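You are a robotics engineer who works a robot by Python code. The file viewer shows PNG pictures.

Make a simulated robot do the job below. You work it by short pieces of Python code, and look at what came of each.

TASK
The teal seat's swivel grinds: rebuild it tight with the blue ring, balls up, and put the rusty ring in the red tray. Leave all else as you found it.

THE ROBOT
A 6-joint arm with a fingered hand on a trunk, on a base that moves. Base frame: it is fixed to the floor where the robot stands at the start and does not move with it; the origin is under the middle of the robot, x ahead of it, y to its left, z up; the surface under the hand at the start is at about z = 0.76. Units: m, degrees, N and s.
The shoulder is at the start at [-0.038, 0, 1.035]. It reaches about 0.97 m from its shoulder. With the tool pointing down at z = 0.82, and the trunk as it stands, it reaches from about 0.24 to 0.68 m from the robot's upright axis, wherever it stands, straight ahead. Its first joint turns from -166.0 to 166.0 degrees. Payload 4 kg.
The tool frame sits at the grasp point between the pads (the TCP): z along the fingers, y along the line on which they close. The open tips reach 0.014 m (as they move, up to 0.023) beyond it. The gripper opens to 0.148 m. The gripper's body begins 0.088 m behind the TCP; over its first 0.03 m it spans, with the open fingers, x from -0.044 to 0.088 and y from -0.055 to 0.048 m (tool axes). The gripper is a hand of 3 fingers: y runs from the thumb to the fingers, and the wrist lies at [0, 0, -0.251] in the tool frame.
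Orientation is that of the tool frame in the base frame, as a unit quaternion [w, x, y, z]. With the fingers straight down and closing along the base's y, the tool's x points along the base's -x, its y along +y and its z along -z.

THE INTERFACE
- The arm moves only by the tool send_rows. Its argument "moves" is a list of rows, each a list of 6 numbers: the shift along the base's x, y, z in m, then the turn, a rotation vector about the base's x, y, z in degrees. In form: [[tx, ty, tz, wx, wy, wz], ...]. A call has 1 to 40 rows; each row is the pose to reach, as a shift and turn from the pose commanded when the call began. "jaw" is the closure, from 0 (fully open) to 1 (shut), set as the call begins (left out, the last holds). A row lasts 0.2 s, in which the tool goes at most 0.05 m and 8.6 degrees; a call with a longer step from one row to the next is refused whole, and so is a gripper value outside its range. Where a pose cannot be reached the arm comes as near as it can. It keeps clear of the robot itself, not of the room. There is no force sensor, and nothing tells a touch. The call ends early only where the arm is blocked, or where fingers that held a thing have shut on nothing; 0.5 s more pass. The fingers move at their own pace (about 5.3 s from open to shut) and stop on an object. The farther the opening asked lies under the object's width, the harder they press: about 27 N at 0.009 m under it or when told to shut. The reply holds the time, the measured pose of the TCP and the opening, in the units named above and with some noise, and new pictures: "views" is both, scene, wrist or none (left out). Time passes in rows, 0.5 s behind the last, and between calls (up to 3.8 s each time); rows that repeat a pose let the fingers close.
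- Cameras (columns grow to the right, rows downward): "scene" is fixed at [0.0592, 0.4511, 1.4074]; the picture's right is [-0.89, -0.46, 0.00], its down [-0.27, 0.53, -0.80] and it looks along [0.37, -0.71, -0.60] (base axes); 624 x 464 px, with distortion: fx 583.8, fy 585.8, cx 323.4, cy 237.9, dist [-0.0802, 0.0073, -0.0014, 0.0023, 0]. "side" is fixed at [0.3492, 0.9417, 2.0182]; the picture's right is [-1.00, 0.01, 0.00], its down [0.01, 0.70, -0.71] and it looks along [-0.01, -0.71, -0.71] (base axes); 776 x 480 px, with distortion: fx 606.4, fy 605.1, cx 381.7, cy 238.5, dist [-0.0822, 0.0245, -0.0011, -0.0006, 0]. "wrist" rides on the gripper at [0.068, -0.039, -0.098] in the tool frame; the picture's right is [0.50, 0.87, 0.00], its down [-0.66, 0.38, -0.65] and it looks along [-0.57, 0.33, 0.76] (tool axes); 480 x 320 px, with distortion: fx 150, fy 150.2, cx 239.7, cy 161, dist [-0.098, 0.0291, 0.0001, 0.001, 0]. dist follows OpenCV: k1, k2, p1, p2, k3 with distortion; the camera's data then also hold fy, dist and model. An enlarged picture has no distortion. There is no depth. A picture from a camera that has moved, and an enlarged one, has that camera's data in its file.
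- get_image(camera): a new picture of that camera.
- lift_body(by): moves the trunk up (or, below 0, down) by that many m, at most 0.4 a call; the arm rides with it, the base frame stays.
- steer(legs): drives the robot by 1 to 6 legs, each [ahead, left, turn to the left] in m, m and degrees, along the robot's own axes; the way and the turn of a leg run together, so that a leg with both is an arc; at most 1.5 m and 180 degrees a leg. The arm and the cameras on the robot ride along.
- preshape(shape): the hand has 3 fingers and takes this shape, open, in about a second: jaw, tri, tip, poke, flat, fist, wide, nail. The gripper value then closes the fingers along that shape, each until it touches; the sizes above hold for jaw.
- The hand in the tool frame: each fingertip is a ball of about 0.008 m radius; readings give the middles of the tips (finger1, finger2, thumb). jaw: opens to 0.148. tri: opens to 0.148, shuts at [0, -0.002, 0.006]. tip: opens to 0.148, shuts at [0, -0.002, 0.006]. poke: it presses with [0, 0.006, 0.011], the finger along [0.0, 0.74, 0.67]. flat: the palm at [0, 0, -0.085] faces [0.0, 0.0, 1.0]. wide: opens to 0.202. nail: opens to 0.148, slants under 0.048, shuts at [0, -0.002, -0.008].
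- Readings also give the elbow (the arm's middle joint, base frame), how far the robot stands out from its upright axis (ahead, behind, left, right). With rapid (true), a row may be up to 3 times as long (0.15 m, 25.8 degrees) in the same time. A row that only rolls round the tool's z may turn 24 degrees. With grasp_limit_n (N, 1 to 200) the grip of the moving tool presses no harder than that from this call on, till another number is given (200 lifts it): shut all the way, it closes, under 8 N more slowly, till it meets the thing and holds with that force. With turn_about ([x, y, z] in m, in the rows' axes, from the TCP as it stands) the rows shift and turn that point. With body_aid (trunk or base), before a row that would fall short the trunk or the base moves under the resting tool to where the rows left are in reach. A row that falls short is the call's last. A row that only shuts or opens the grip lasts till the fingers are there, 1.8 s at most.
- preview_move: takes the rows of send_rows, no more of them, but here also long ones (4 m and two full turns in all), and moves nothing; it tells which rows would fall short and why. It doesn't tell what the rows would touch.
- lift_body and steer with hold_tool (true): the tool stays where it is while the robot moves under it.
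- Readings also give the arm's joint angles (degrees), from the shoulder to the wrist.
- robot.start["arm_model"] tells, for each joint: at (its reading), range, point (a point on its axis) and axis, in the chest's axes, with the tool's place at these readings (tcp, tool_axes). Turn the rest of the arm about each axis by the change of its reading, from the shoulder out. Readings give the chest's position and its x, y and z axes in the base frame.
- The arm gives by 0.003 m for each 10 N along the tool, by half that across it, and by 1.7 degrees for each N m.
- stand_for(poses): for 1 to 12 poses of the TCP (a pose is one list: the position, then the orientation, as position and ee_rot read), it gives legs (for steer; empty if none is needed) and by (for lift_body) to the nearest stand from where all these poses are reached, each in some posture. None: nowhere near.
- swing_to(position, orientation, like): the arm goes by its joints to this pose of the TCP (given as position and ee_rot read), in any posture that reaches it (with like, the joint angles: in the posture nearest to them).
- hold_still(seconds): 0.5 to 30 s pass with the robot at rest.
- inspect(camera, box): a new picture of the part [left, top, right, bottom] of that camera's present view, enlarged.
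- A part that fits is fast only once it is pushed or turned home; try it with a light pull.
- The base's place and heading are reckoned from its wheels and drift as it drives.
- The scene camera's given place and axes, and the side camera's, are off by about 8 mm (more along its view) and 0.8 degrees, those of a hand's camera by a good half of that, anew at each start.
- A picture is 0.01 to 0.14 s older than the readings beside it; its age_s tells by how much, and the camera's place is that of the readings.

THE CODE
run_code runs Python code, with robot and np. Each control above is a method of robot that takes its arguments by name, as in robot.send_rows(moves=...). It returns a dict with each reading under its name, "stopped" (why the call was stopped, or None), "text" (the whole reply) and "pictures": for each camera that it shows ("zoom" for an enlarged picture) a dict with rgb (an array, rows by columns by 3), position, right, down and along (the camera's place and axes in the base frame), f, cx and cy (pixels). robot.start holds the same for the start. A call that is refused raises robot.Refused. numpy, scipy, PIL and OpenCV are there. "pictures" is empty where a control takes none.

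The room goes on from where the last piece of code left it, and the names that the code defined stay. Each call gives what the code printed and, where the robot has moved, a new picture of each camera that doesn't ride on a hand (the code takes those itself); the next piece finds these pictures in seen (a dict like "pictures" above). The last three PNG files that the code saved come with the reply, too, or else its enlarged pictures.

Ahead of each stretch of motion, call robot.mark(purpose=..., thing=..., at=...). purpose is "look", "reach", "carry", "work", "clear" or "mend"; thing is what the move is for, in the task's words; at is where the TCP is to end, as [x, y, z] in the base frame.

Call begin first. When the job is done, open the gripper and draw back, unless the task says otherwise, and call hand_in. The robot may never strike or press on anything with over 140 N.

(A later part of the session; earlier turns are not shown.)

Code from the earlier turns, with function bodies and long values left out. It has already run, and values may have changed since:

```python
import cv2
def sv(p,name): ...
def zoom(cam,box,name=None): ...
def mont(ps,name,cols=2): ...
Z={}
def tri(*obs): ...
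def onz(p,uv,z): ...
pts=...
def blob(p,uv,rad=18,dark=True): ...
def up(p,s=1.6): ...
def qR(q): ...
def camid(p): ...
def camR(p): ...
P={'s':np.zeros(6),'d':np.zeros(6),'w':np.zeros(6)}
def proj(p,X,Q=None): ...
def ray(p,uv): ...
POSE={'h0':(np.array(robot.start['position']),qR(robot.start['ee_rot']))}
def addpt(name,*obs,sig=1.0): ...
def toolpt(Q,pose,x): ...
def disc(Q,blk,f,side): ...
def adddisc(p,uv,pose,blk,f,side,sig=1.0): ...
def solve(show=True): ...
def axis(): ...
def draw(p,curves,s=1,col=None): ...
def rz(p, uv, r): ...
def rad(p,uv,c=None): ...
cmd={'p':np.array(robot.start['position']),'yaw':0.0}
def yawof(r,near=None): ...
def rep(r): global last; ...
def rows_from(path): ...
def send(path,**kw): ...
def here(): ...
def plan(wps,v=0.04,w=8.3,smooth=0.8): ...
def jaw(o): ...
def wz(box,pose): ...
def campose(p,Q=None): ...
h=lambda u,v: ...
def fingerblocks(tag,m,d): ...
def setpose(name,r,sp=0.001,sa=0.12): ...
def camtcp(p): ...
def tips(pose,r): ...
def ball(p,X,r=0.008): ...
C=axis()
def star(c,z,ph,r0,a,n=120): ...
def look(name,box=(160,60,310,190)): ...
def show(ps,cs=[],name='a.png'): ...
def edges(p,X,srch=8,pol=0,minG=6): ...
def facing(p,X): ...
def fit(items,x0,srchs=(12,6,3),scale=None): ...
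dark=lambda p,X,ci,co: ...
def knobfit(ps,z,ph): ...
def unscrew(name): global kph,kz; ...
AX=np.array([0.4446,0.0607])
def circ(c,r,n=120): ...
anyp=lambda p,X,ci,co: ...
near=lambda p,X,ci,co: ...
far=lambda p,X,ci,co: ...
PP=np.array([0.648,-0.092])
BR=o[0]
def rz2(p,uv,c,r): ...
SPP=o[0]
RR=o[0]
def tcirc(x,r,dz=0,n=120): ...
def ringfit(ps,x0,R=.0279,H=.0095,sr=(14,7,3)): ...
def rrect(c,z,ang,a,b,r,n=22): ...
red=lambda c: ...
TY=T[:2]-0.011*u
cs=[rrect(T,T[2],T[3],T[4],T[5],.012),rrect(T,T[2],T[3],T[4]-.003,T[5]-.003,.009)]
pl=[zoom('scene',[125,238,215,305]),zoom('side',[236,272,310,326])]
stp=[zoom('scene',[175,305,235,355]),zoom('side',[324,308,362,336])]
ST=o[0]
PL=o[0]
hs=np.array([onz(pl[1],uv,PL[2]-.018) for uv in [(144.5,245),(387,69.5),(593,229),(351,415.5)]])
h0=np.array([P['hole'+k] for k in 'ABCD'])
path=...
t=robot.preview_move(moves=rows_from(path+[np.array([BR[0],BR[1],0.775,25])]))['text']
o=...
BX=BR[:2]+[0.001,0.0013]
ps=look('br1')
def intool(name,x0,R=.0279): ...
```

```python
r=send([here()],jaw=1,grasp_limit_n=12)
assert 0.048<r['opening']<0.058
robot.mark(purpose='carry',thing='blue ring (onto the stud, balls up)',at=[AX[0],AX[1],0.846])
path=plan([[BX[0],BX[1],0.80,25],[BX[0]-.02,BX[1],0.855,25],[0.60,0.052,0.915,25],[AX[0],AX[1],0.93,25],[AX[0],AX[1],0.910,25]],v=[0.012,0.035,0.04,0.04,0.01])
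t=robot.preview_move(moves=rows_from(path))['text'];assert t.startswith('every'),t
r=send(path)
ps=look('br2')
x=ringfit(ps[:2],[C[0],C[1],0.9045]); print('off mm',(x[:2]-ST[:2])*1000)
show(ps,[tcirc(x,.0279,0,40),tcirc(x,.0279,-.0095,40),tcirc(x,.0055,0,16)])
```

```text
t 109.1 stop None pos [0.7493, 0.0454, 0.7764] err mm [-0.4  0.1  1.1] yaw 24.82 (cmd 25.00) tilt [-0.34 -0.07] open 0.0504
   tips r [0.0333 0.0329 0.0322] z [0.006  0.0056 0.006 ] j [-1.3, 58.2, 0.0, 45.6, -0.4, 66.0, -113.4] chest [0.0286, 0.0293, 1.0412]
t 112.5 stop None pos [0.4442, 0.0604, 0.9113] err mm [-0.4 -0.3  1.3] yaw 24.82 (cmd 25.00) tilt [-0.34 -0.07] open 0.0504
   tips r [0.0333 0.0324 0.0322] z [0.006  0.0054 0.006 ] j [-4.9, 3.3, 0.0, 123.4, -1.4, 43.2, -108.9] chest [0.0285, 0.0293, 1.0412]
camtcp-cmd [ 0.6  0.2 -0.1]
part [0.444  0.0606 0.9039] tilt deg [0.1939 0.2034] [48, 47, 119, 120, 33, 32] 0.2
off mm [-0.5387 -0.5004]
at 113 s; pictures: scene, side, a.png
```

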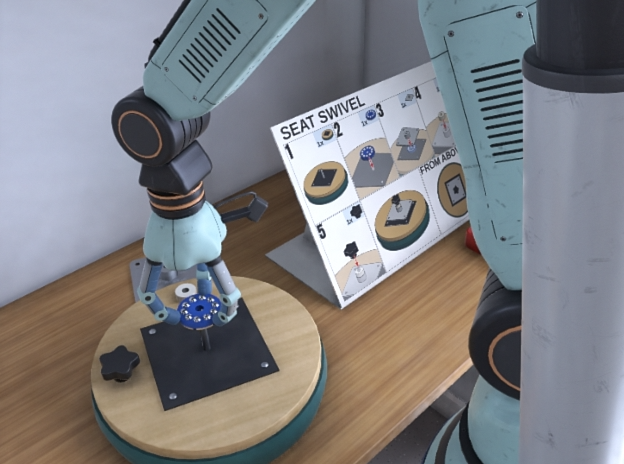

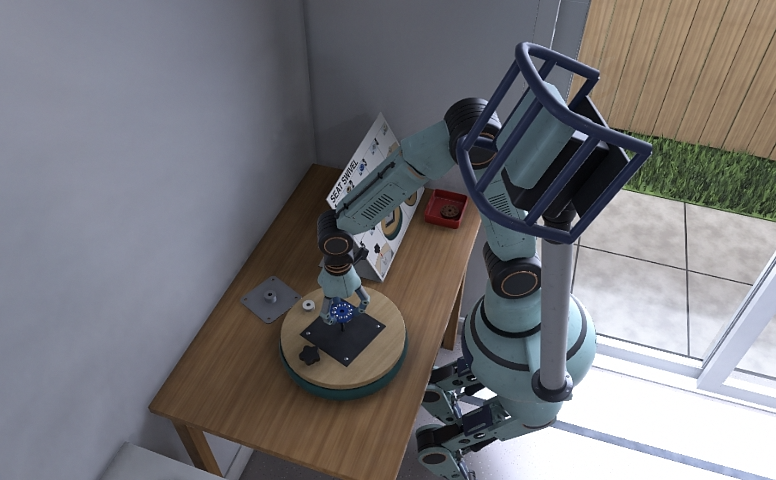

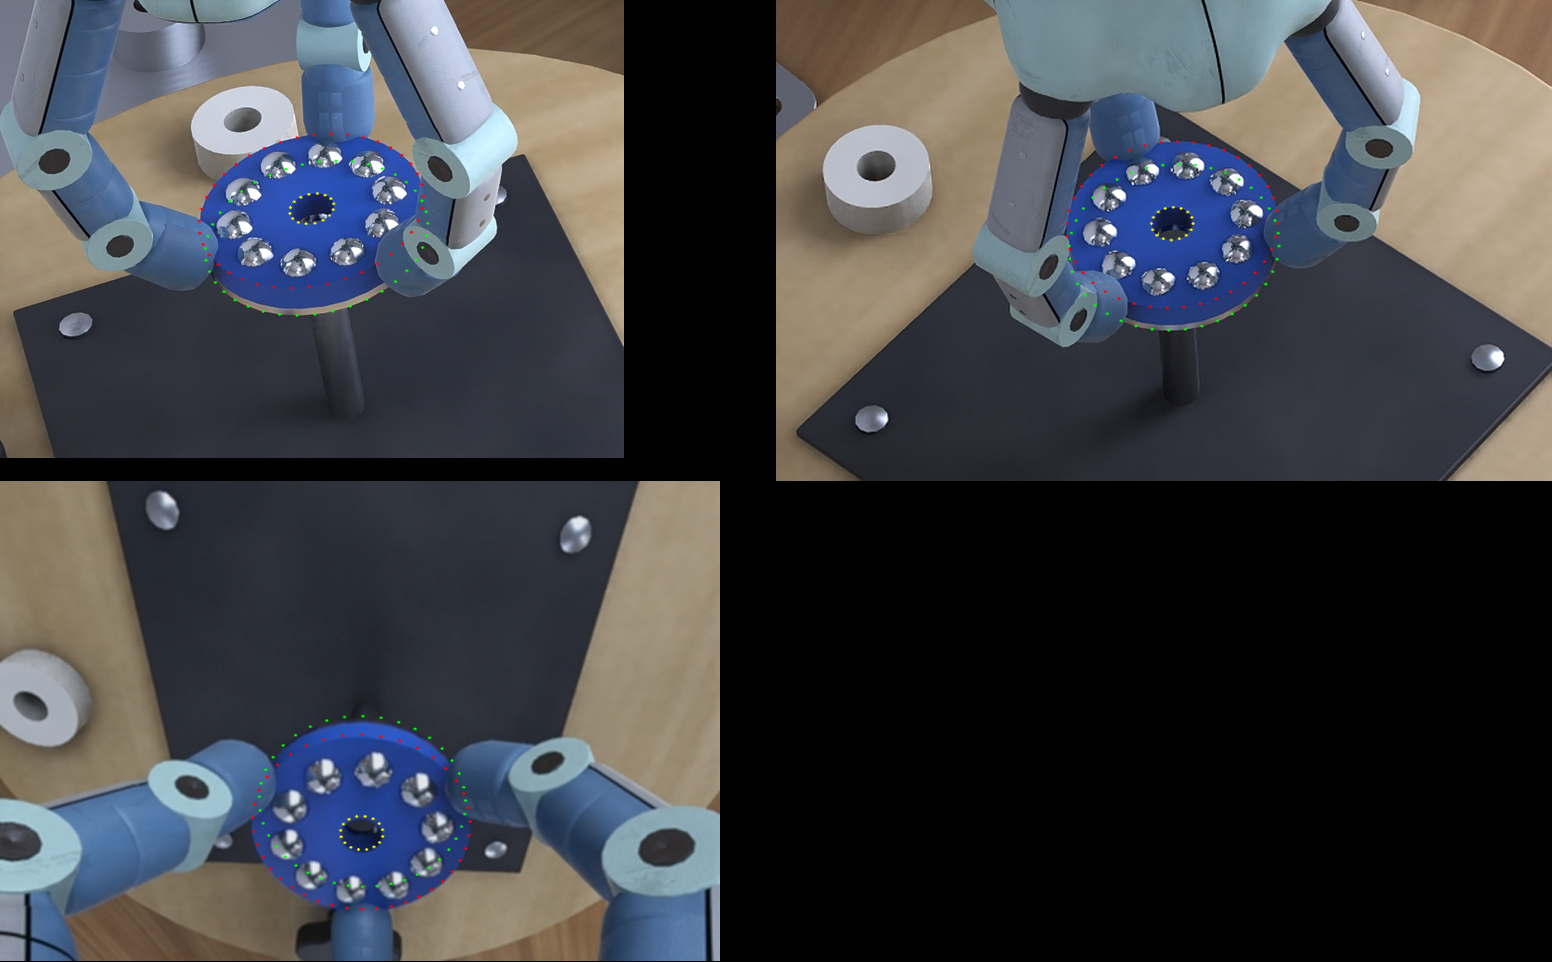

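```python
XY=cmd['p'][:2]-(x[:2]-ST[:2])
r=send([np.r_[XY,0.909,25],np.r_[XY,0.907,25],np.r_[XY,0.905,25],np.r_[XY,0.9025,25]])
ps=look('br3')
x=ringfit(ps[:2],[C[0],C[1],0.8965]); print('off mm',(x[:2]-ST[:2])*1000)
show(ps,[tcirc(x,.0279,0,40),tcirc(x,.0279,-.0095,40),tcirc(x,.0055,0,16)])
```

```text
t 113.8 stop None pos [0.4441, 0.0609, 0.9047] err mm [-1.  -0.3  2.2] yaw 24.82 (cmd 25.00) tilt [-0.34 -0.07] open 0.0504
   tips r [0.0333 0.0324 0.0322] z [0.006  0.0054 0.006 ] j [-5.0, 4.0, 0.0, 123.8, -1.4, 42.1, -108.8] chest [0.0285, 0.0293, 1.0412]
camtcp-cmd [-0.3  0.8  2. ]
part [0.4439 0.061  0.8977] tilt deg [0.3014 0.2656] [49, 48, 120, 120, 34, 29] 0.21
off mm [-0.6847 -0.1059]
at 114 s; pictures: scene, side, a.png
```

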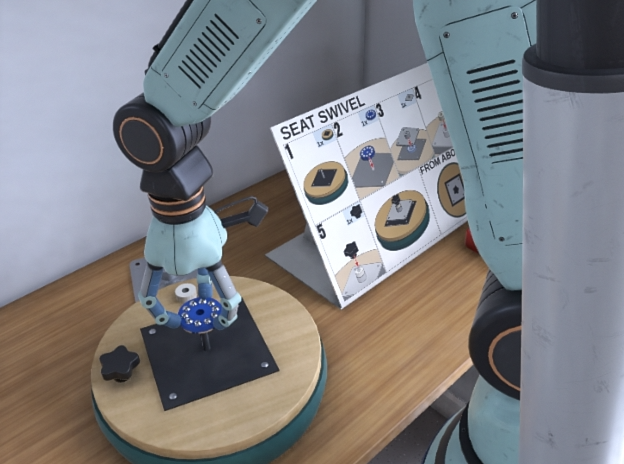

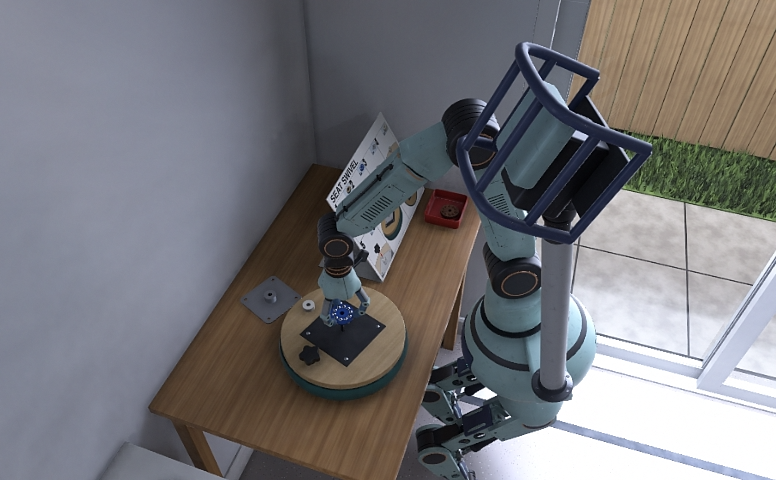

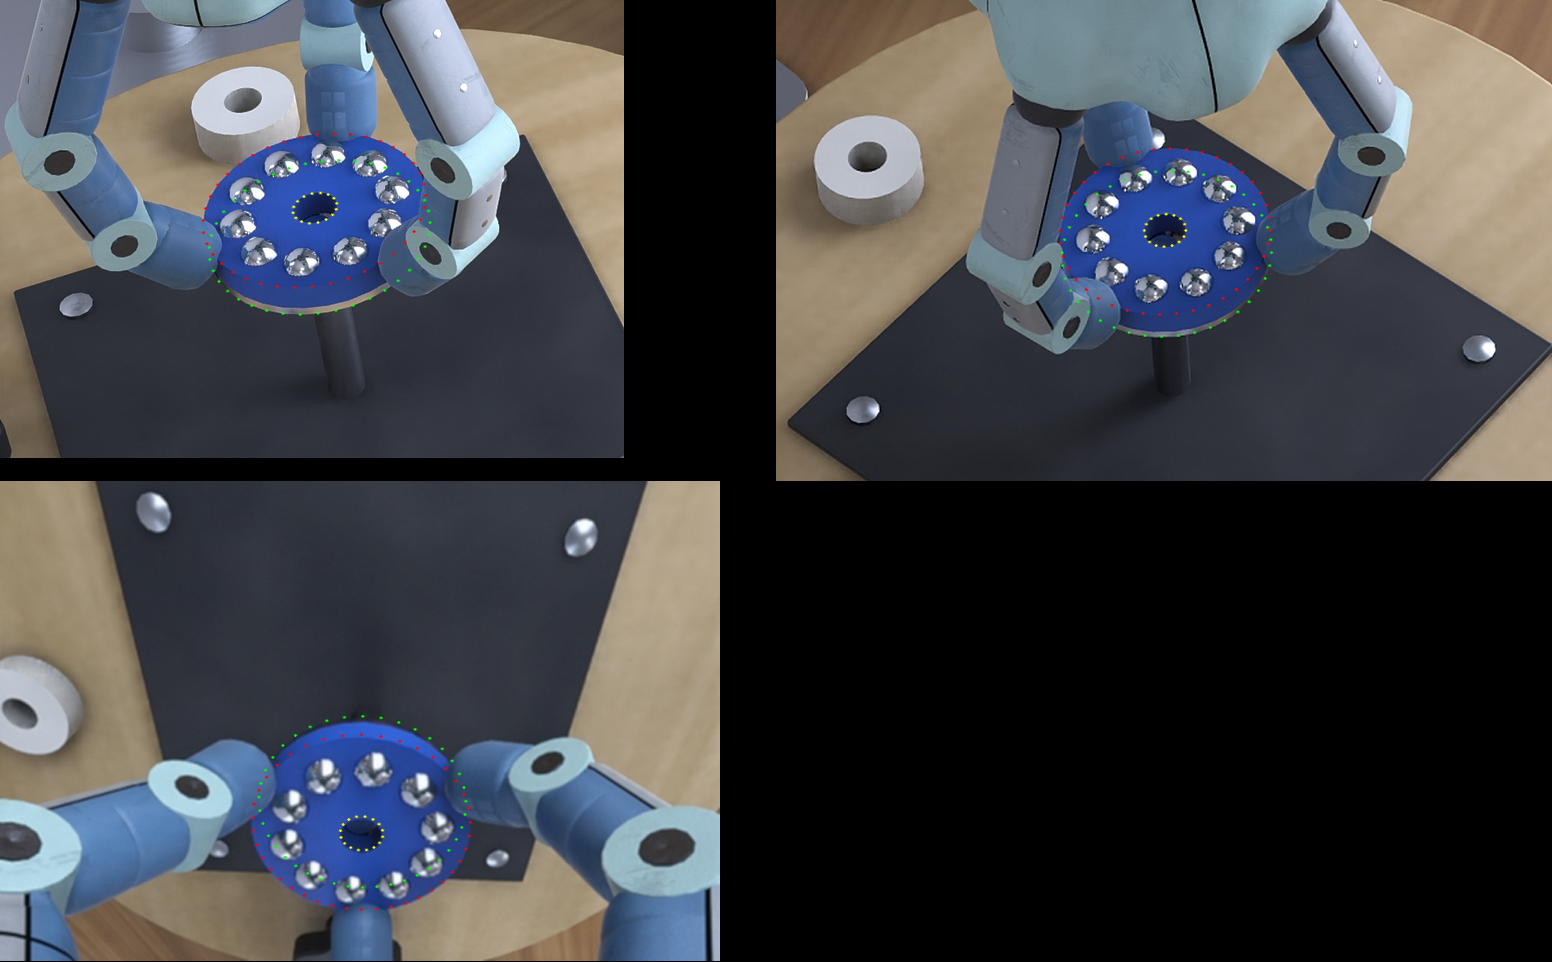

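```python
XY=XY+[0.0008,0.0001]
r=send([np.r_[XY,0.9025,25],np.r_[XY,0.901,25],np.r_[XY,0.8995,25]])
ps=look('br4')
x=ringfit(ps[:2],[C[0],C[1],0.8945]); print('off mm',(x[:2]-ST[:2])*1000)
if x[2]<0.8958:
    XY=XY-0.7*(x[:2]-ST[:2])
    r=send(plan([[XY[0]-.0003,XY[1],0.856,25],[XY[0]-.0005,XY[1],0.846,25]],v=[0.01,0.006]))
    ps=look('br5')
    x=ringfit(ps[:2],[C[0],C[1],0.8406]); print('off mm',(x[:2]-ST[:2])*1000)
show(ps,[tcirc(x,.0279,0,40),tcirc(x,.0279,-.0095,40),tcirc(x,.0055,0,16)])
```

```text
t 114.9 stop None pos [0.4464, 0.0602, 0.8998] err mm [ 0.5 -1.1  0.3] yaw 24.82 (cmd 25.00) tilt [-0.34 -0.07] open 0.0504
   tips r [0.0333 0.0324 0.0322] z [0.006  0.0054 0.006 ] j [-4.9, 4.6, 0.0, 123.6, -1.4, 41.7, -108.9] chest [0.0285, 0.0293, 1.0412]
camtcp-cmd [ 1.6 -0.9  1.8]
part [0.4455 0.061  0.8945] tilt deg [0.2852 0.2825] [49, 48, 120, 120, 34, 26] 0.23
off mm [ 0.9283 -0.1651]
t 116.8 stop None pos [0.4455, 0.0609, 0.8461] err mm [ 0.7 -0.5  0.1] yaw 24.82 (cmd 25.00) tilt [-0.34 -0.07] open 0.0504
   tips r [0.0333 0.0324 0.0322] z [0.006  0.0054 0.006 ] j [-4.9, 11.0, 0.0, 126.1, -1.8, 32.8, -108.4] chest [0.0284, 0.0293, 1.0412]
camtcp-cmd [2.1 0.7 0.8]
part [0.4447 0.0608 0.8408] tilt deg [3.1839 0.8612] [42, 38, 32, 28, 34, 39] 0.52
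off mm [ 0.118  -0.3817]
at 117 s; pictures: scene, side, a.png
```

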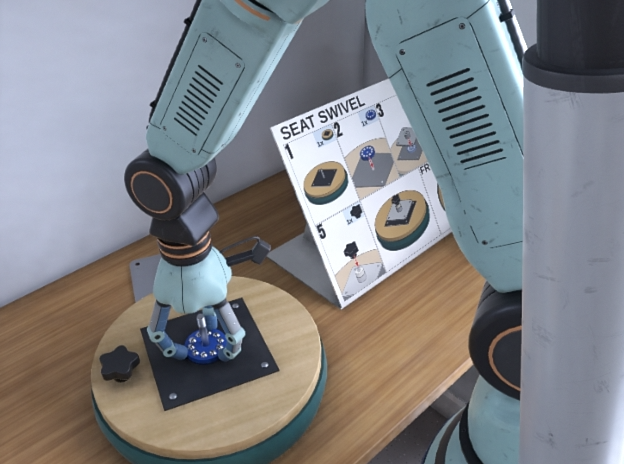

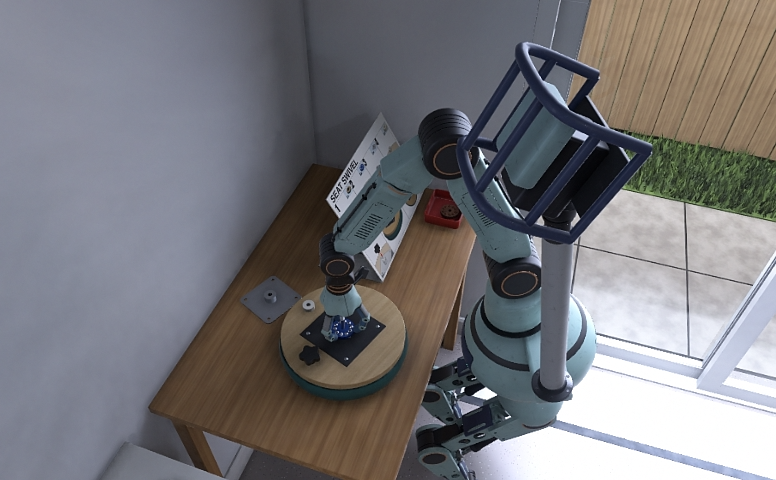

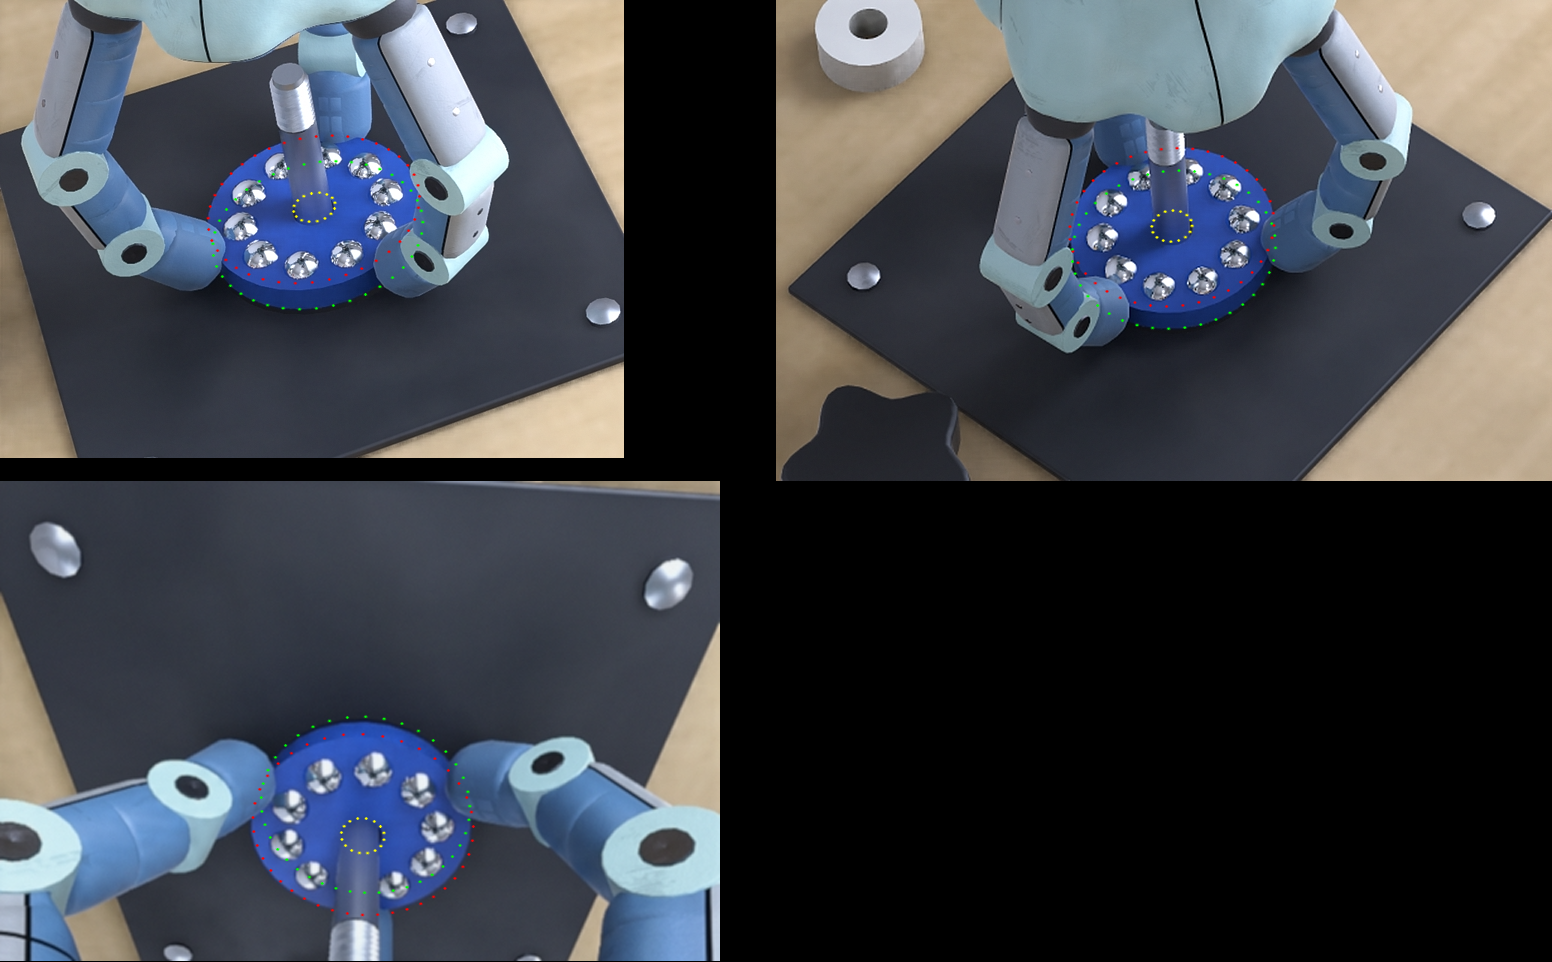

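```python
robot.mark(purpose='clear',thing='blue ring',at=[AX[0],AX[1],0.92])
r=send([here()]+plan([[cmd['p'][0],cmd['p'][1],0.875,25]],v=0.015),jaw=jaw(0.066))
robot.mark(purpose='reach',thing='grey swivel plate (by its hub)',at=[PL[0],PL[1],0.781])
r=send(plan([[AX[0],AX[1],0.922,25],[AX[0]+.06,AX[1]-.045,0.925,24],[PL[0]-.012,PL[1]+.01,0.875,22],[PL[0],PL[1],0.815,21],[PL[0],PL[1],0.7812,21]],v=[0.03,0.035,0.04,0.035,0.015]),jaw=jaw(0.048))
ps=look('pl3'); show(ps,[circ(PL,.016,30)]+tips('pl3',last))
o=fit([(ps[2],lambda x:circ([x[0],x[1],PL[2]],.0055),anyp,0)],PL[:2]);print('hub by wrist',o,o[0]-np.array(last['position'][:2]))
bu=[zoom('scene',[170,305,245,372]),zoom('side',[320,308,368,345])]
o=fit([(p,lambda x:circ(x,x[3]),far,0) for p in bu],[C[0],C[1],0.8405,0.028]);print('blue',o)
mont(bu,'b.png')
```

```text
t 118.9 stop None pos [0.4441, 0.0618, 0.8749] err mm [-0.7  0.4 -0.1] yaw 24.82 (cmd 25.00) tilt [-0.34 -0.07] open 0.0659
   tips r [0.0417 0.0406 0.0407] z [0.0058 0.0062 0.0067] j [-5.0, 7.2, 0.0, 125.1, -1.6, 37.5, -108.6] chest [0.0285, 0.0293, 1.0412]
t 122.0 stop None pos [0.6481, -0.0901, 0.7823] err mm [-0.4  0.5  1.1] yaw 20.85 (cmd 21.00) tilt [-0.27  0.18] open 0.0472
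   tips r [0.032  0.0312 0.0316] z [0.0056 0.0054 0.006 ] j [11.7, 42.1, 0.0, 79.0, 2.9, 49.0, -124.2] chest [0.0285, 0.0293, 1.0412]
camtcp-cmd [ 0.4  0.8 -0.3]
hub by wrist (array([ 0.649 , -0.0908]), [120], 0.26) [ 0.0009 -0.0007]
blue (array([0.4446, 0.0616, 0.8406, 0.0278]), [51, 50], 0.23)
at 122 s; pictures: scene, side, a.png, b.png
```

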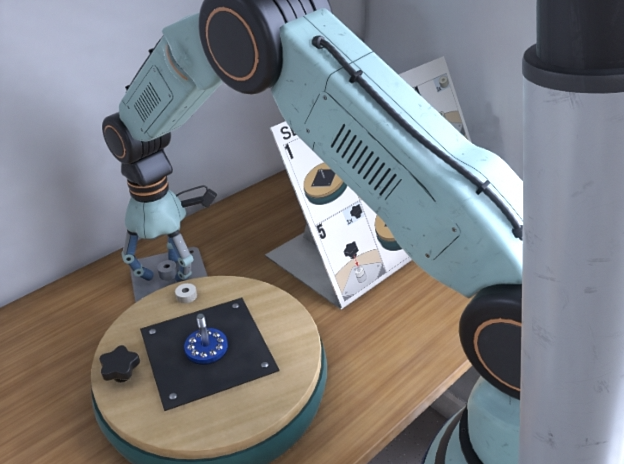

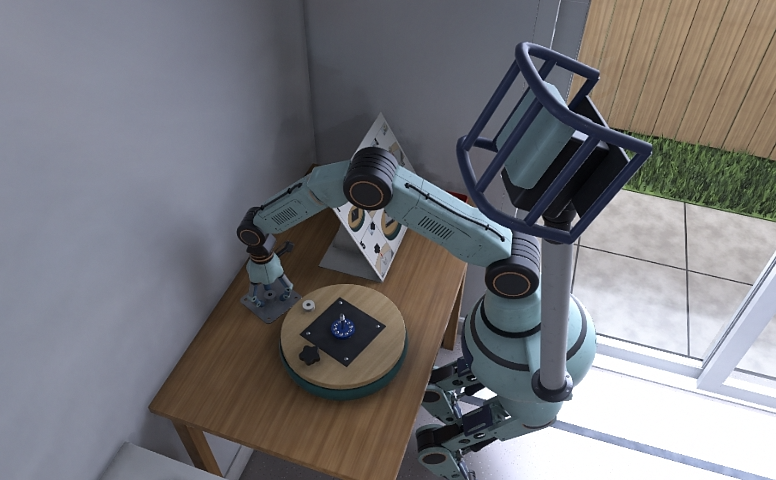

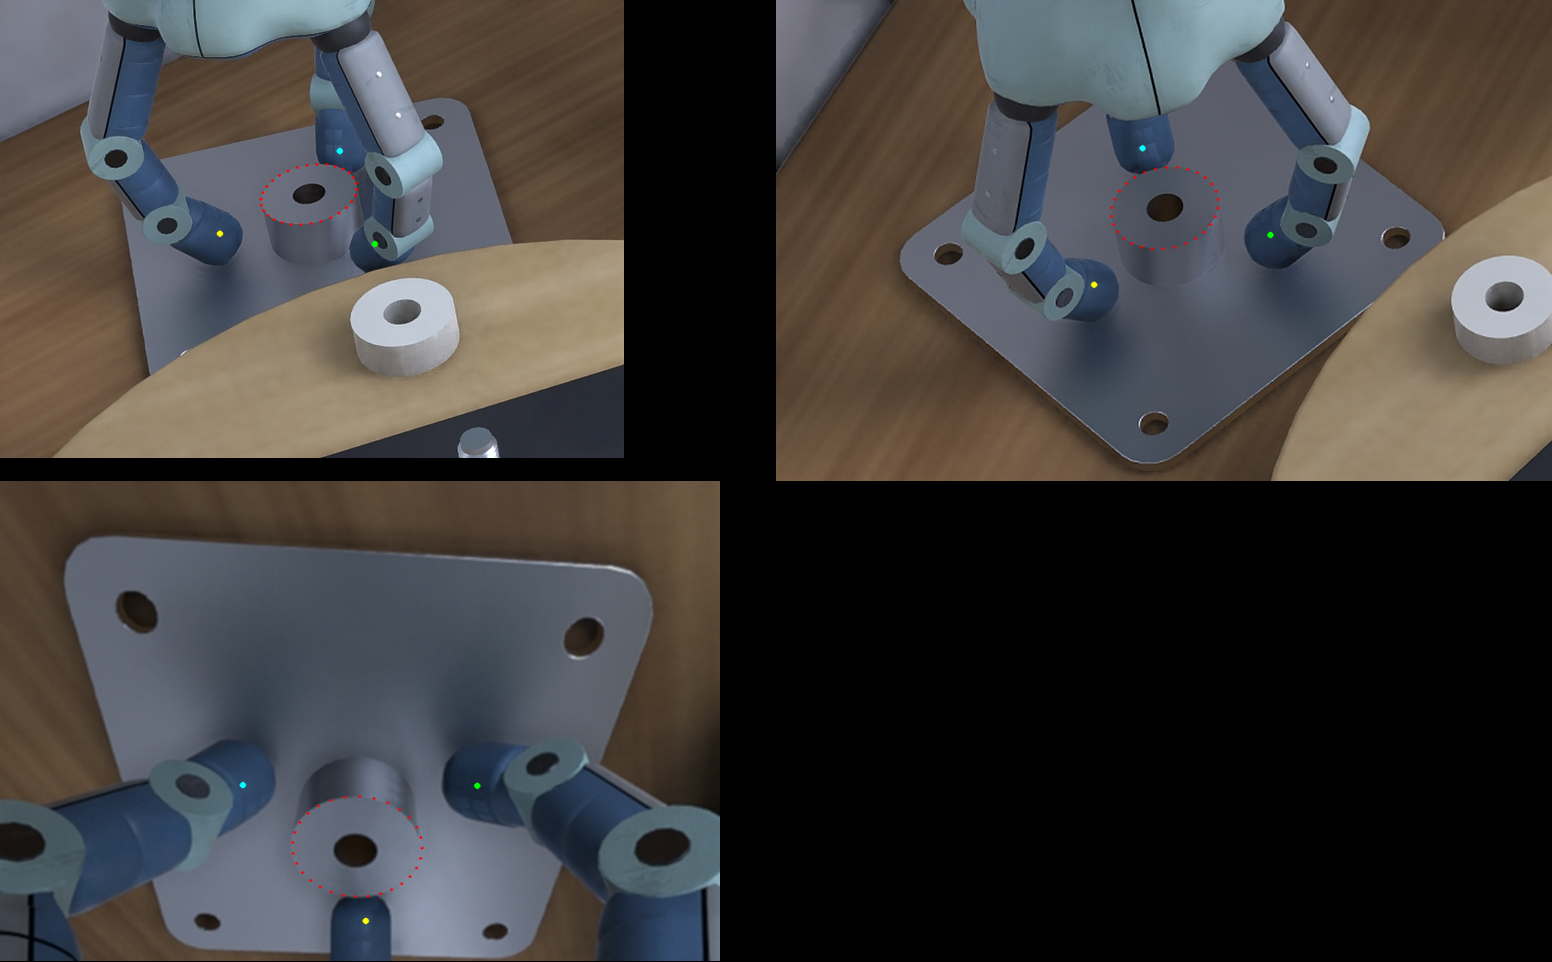

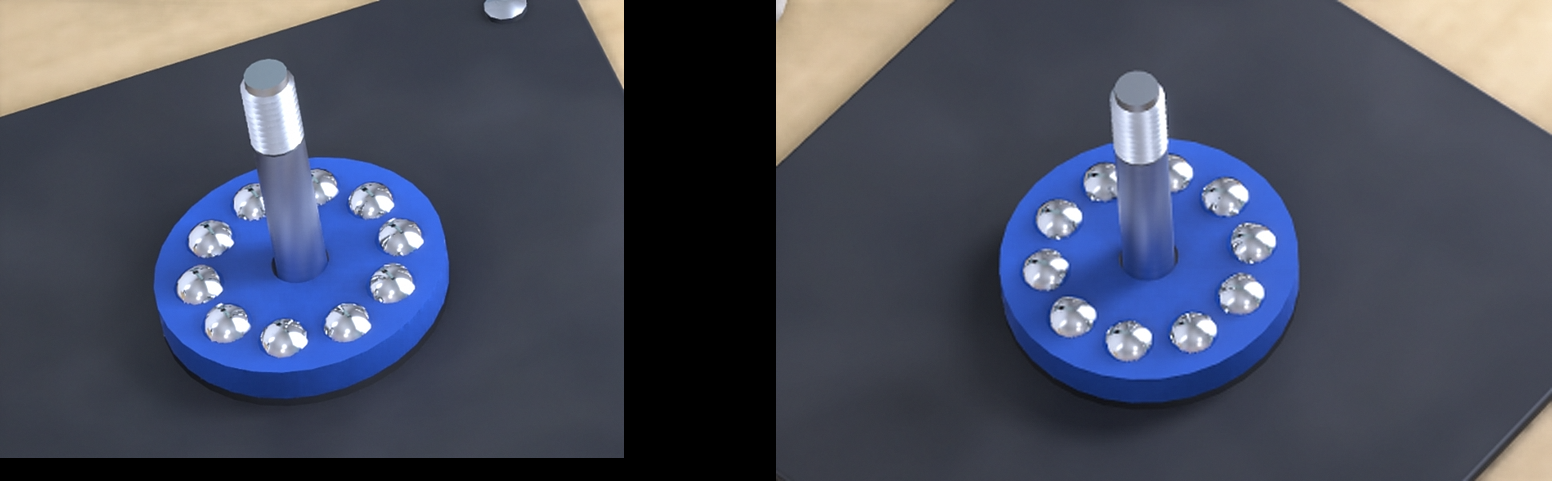

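```python
r=send([here()],jaw=1,grasp_limit_n=22)
assert 0.022<r['opening']<0.034
robot.mark(purpose='carry',thing='grey swivel plate (onto the stud)',at=[AX[0],AX[1],0.8645])
r=send(plan([[PL[0],PL[1],0.80,21],[PL[0],PL[1],0.885,21],[PL[0]-.06,PL[1]+.045,0.932,22],[AX[0]+.0005,AX[1]+.0005,0.935,25.4],[AX[0]+.0005,AX[1]+.0005,0.916,25.4]],v=[0.012,0.035,0.035,0.035,0.01]))
ps=look('pl4',(140,40,340,200))
def pcirc(x,r,c,n=50):
    R=cv2.Rodrigues(np.array([x[3],x[4],0.]))[0]@cv2.Rodrigues(np.array([0,0,x[5]]))[0]; return np.array(x[:3])+circ(c,r,n)@R.T
HC=[[.0677*np.cos(a),.0677*np.sin(a),-.018] for a in np.radians([0,90,180,270])]
def platefit(z,yaw=7.25):
    c=np.array([C[0],C[1],z-.018]); pp=[]
    for cam,k,hw in (('scene','s',(70,52)),('side','d',(46,32))):
        u=proj(Z[k+'0'],c); pp.append(zoom(cam,[int(u[0]-hw[0]),int(u[1]-hw[1]),int(u[0]+hw[0]),int(u[1]+hw[1])]))
    o=fit([(p,lambda x:circ(x,.0055,60),anyp,0) for p in pp],[C[0],C[1],z]); print('hub hole',o)
    best=None
    for dy in (-4,-2,0,2,4):
        it=[(p,lambda x:pcirc(x,.0055,[0,0,0]),anyp,0) for p in pp]+[(p,lambda x,c=c:pcirc(x,.0045,c),anyp,0) for p in pp for c in HC[:3]]
        q=fit(it,list(o[0])+[0,0,np.radians(yaw+dy)],(8,4,2))
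        if best is None or sum(q[1])>sum(best[1]): best=q
    x=best[0]; b=pcirc(x,0,[0,0,-.022],1)[0]
    print('plate',x[:3],'tilt,yaw',np.degrees(x[3:]),best[1:],'bottom',b,'off mm',(b[:2]-ST[:2])*1000)
    return x,b,pp
x,b,pp=platefit(0.917)
show(pp+[ps[2]],[pcirc(x,.0055,[0,0,0],16),pcirc(x,.016,[0,0,0],30)]+[pcirc(x,.0045,c,14) for c in HC])
```

```text
t 123.7 stop None pos [0.6484, -0.0901, 0.782] err mm [-0.1  0.5  0.8] yaw 20.98 (cmd 21.00) tilt [-0.27  0.18] open 0.0265
   tips r [0.0201 0.0201 0.0215] z [0.0047 0.0057 0.0066] j [11.7, 42.1, 0.0, 79.0, 2.9, 48.9, -124.3] chest [0.0287, 0.0293, 1.0412]
t 127.3 stop None pos [0.4451, 0.062, 0.9176] err mm [0.  0.8 1.6] yaw 25.07 (cmd 25.40) tilt [-0.25  0.06] open 0.0265
   tips r [0.0195 0.0205 0.0215] z [0.0051 0.0063 0.0066] j [-4.9, 2.6, 0.0, 123.0, -1.2, 44.1, -109.4] chest [0.0288, 0.0293, 1.0412]
camtcp-cmd [ 0.8 -0.2  0.1]
hub hole (array([0.4452, 0.0604, 0.9175]), [60, 60], 0.25)
plate [0.4453 0.0602 0.9173] tilt,yaw [0.2839 0.992  3.3892] ([50, 50, 16, 41, 40, 49, 48, 47], 0.29) bottom [0.445  0.0603 0.8953] off mm [ 0.388  -0.8508]
at 127 s; pictures: scene, side, a.png
```

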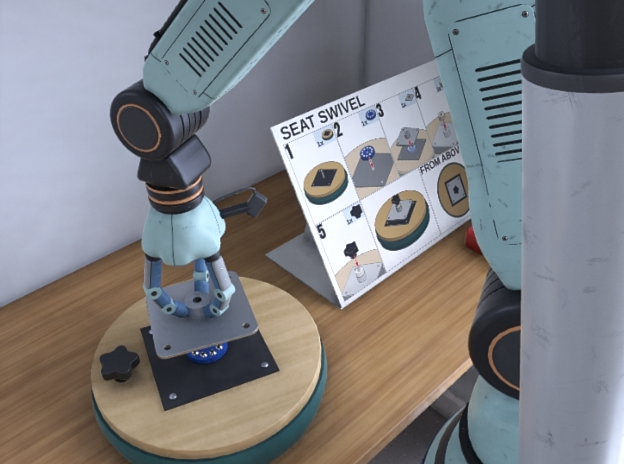

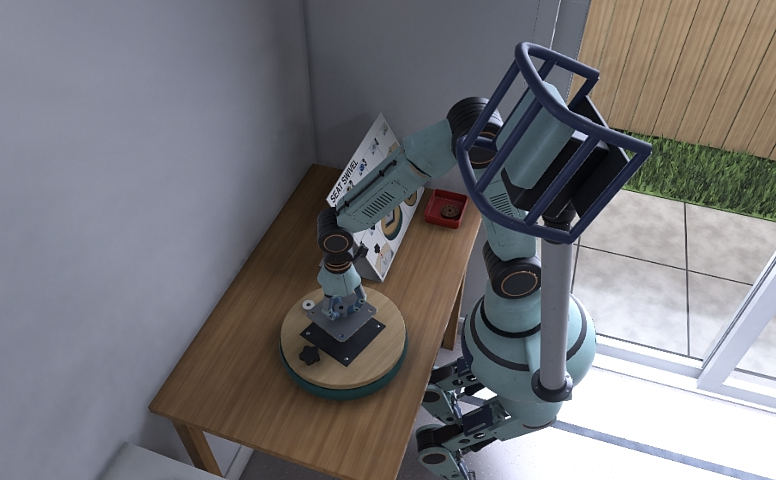

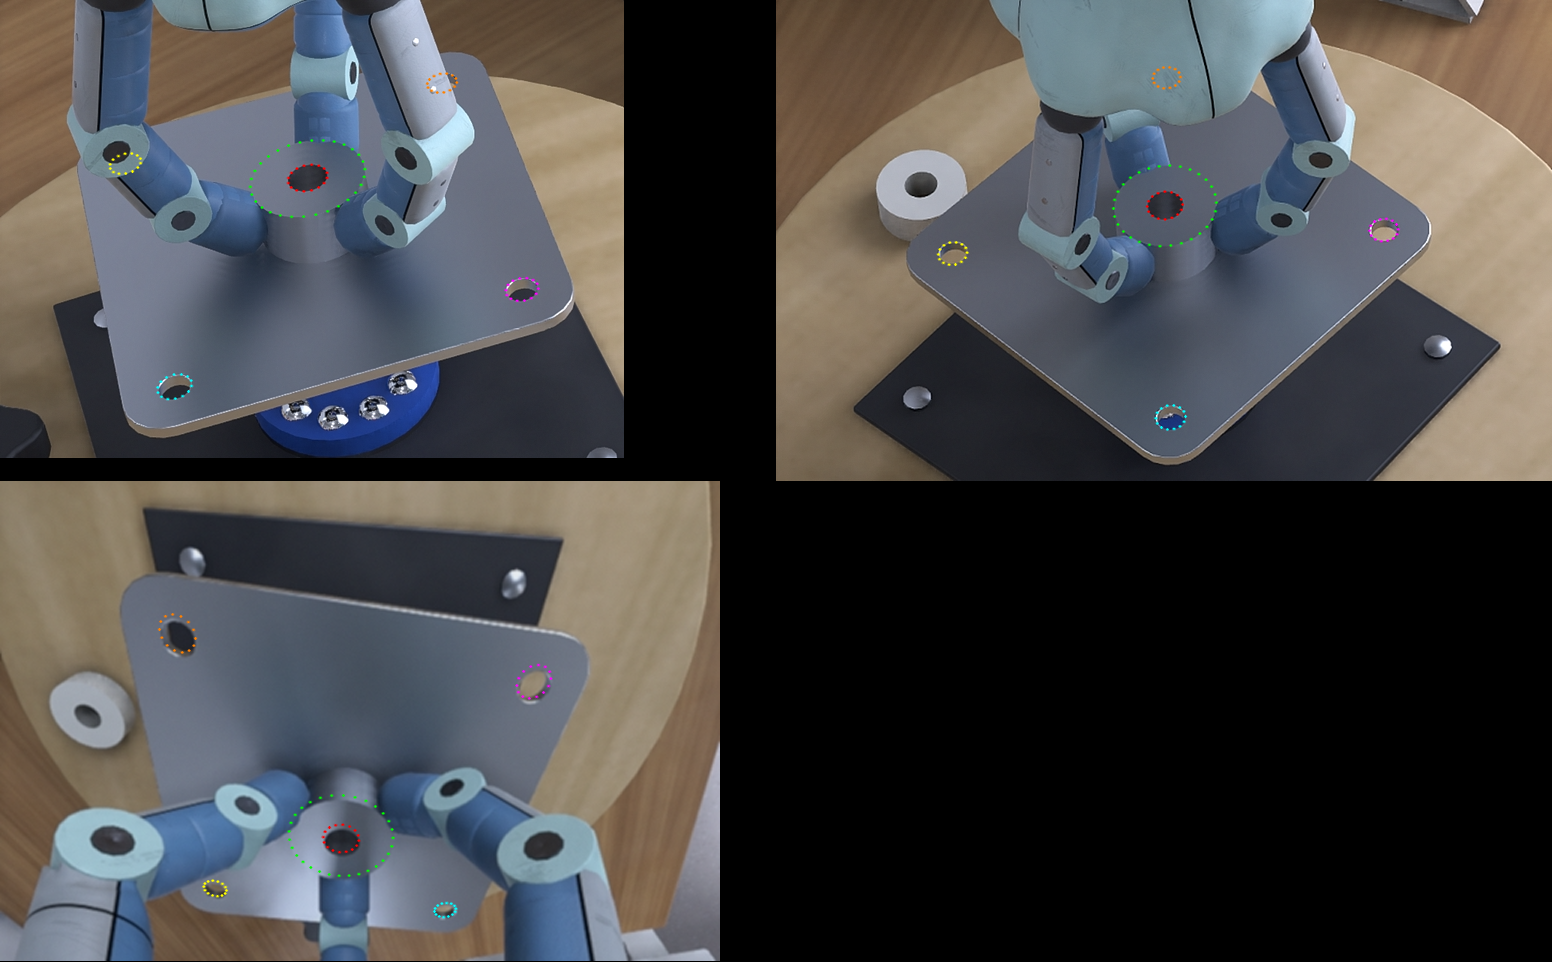

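```python
XY=cmd['p'][:2]+[-0.0005,0.00085]; Y=29.2
r=send([np.r_[XY,0.9155,27.5],np.r_[XY,0.914,Y],np.r_[XY,0.9115,Y],np.r_[XY,0.9085,Y],np.r_[XY,0.9055,Y]])
x,b,pp=platefit(0.9072)
if b[2]<0.8868:
    XY=XY-0.5*((x[:2]+b[:2])/2-ST[:2])
    r=send(plan([[XY[0],XY[1],0.874,Y],[XY[0],XY[1],0.864,Y]],v=[0.009,0.006]))
    x,b,pp=platefit(0.866)
ps=look('pl5',(140,40,340,200))
show(pp+[ps[2]],[pcirc(x,.016,[0,0,0],30)]+[P[k] for k in pts])
```

```text
t 128.8 stop None pos [0.4445, 0.0616, 0.9055] err mm [-0.1 -0.4  0. ] yaw 28.96 (cmd 29.20) tilt [-0.36  0.02] open 0.0265
   tips r [0.0203 0.0197 0.0215] z [0.005  0.0063 0.0066] j [-4.9, 3.7, 0.0, 123.7, -1.2, 42.4, -113.2] chest [0.0288, 0.0293, 1.0412]
hub hole (array([0.4447, 0.0605, 0.9073]), [60, 60], 0.25)
plate [0.4449 0.0604 0.9072] tilt,yaw [0.4382 0.9793 7.9349] ([50, 50, 2, 43, 44, 47, 45, 43], 0.29) bottom [0.4445 0.0606 0.8852] off mm [-0.0831 -0.5636]
t 130.4 stop None pos [0.4439, 0.0613, 0.8652] err mm [-0.6 -1.1  1.2] yaw 28.96 (cmd 29.20) tilt [-0.28  0.16] open 0.0266
   tips r [0.0203 0.0197 0.0215] z [0.005  0.0063 0.0066] j [-5.0, 8.5, 0.0, 125.7, -1.4, 35.5, -112.9] chest [0.0286, 0.0293, 1.0412]
hub hole (array([0.4451, 0.0606, 0.865 ]), [51, 30], 0.55)
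plate [0.4443 0.0612 0.8659] tilt,yaw [0.547  0.2831 7.6915] ([30, 22, 4, 37, 42, 46, 48, 50], 0.75) bottom [0.4442 0.0615 0.8439] off mm [-0.347   0.3045]
camtcp-cmd [0.5 0.2 1.7]
at 130 s; pictures: scene, side, a.png
```

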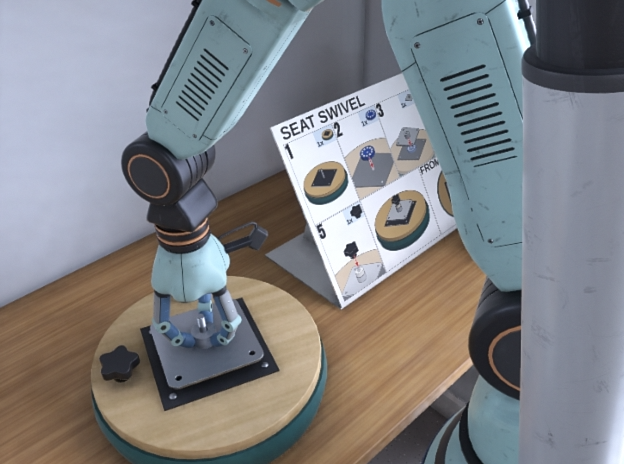

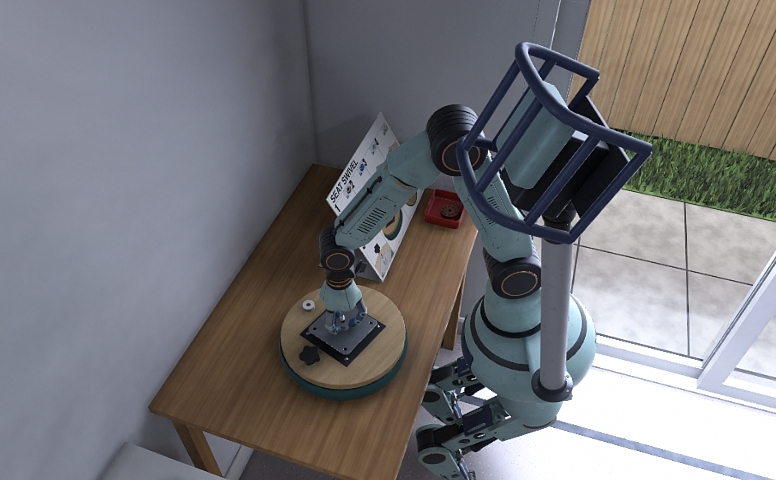

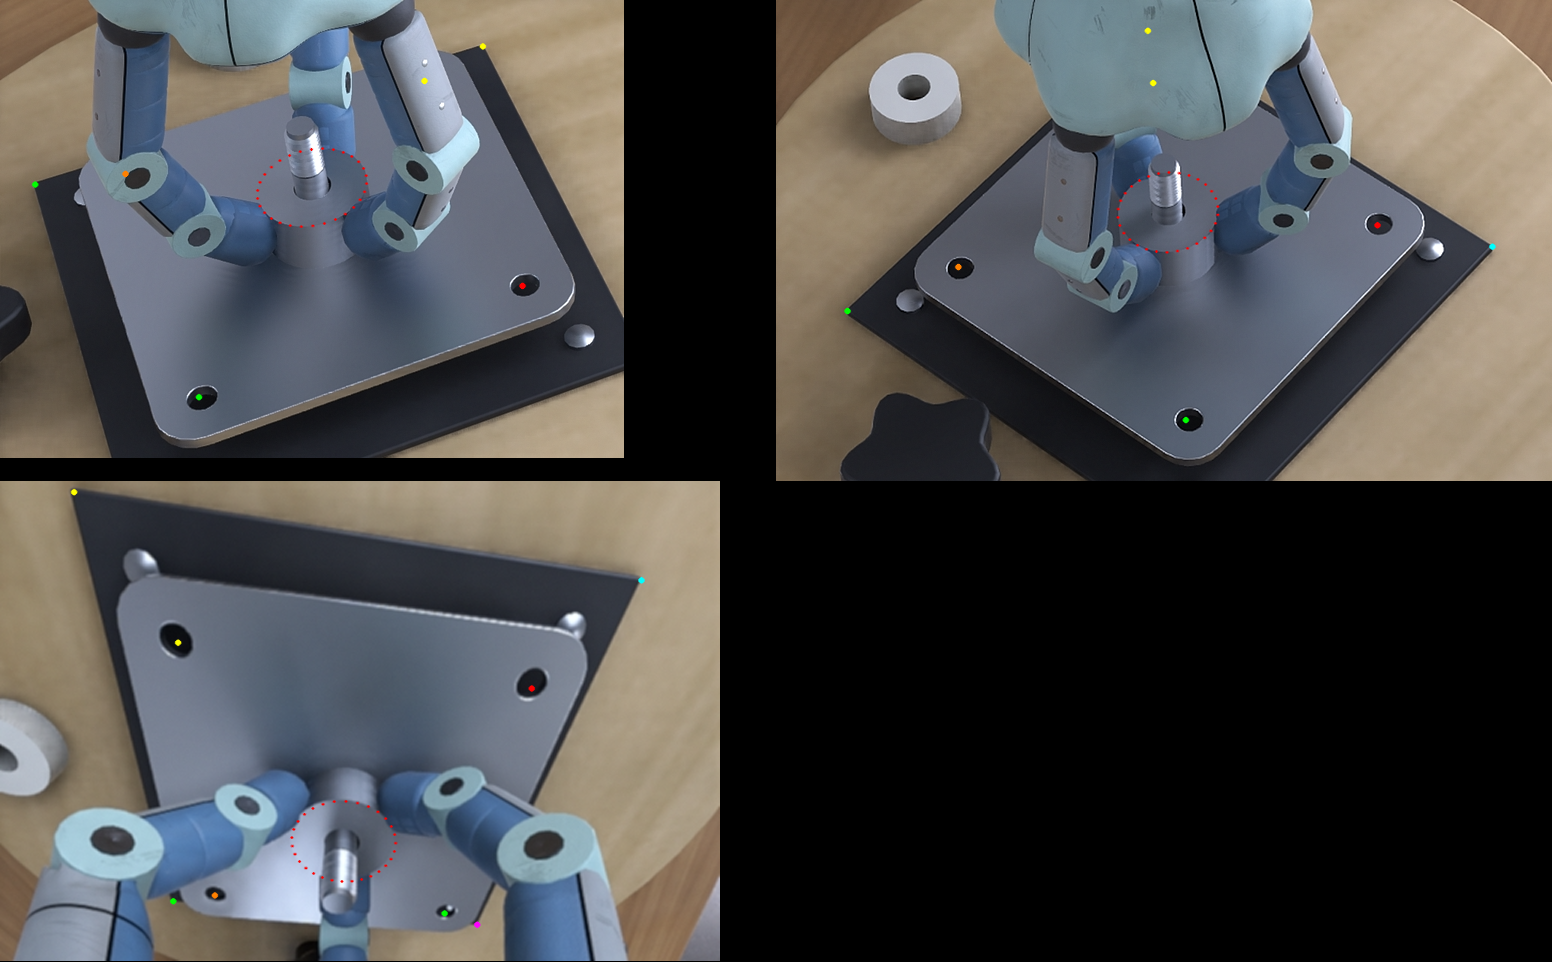

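```python
robot.mark(purpose='clear',thing='grey swivel plate',at=[AX[0],AX[1],0.92])
r=send([here()],jaw=jaw(0.047))
robot.mark(purpose='reach',thing='white spacer',at=[SPP[0],SPP[1],0.8435])
r=send(plan([[AX[0],AX[1]+.001,0.92,31],[SPP[0]-.02,SPP[1]+.016,0.918,42],[SPP[0],SPP[1],0.875,45],[SPP[0],SPP[1],0.8435,45]],v=[0.025,0.035,0.03,0.012]))
ps=look('sp4'); show(ps,[circ(SPP,.015,30)]+[P[k] for k in pts])
o=fit([(ps[2],lambda x:circ([x[0],x[1],SPP[2]],.0055),anyp,0)],SPP[:2]);print('spacer by wrist',o,o[0]-np.array(last['position'][:2]))
x,b,pp=platefit(0.866)
```

```text
t 131.5 stop None pos [0.4439, 0.0613, 0.8652] err mm [-0.6 -1.1  1.2] yaw 28.96 (cmd 29.20) tilt [-0.28  0.16] open 0.0472
   tips r [0.0322 0.0328 0.0312] z [0.0061 0.0055 0.0063] j [-5.0, 8.5, 0.0, 125.7, -1.4, 35.5, -112.9] chest [0.0285, 0.0293, 1.0412]
t 134.0 stop None pos [0.5351, -0.0089, 0.8443] err mm [1.  1.3 0.8] yaw 44.77 (cmd 45.00) tilt [-0.62 -0.01] open 0.047
   tips r [0.0322 0.0328 0.0312] z [0.0061 0.0055 0.0063] j [5.0, 20.9, 0.0, 108.4, 1.4, 40.7, -140.7] chest [0.0284, 0.0293, 1.0412]
camtcp-cmd [2.3 1.1 1.1]
spacer by wrist (array([ 0.5359, -0.0093]), [120], 0.48) [ 0.0008 -0.0004]
hub hole (array([0.4449, 0.0615, 0.8661]), [35, 32], 0.64)
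plate [0.4445 0.0612 0.8657] tilt,yaw [0.4596 0.1776 7.7411] ([20, 21, 44, 36, 41, 39, 47, 50], 0.8) bottom [0.4444 0.0614 0.8437] off mm [-0.1551  0.2061]
at 134 s; pictures: scene, side, a.png
```

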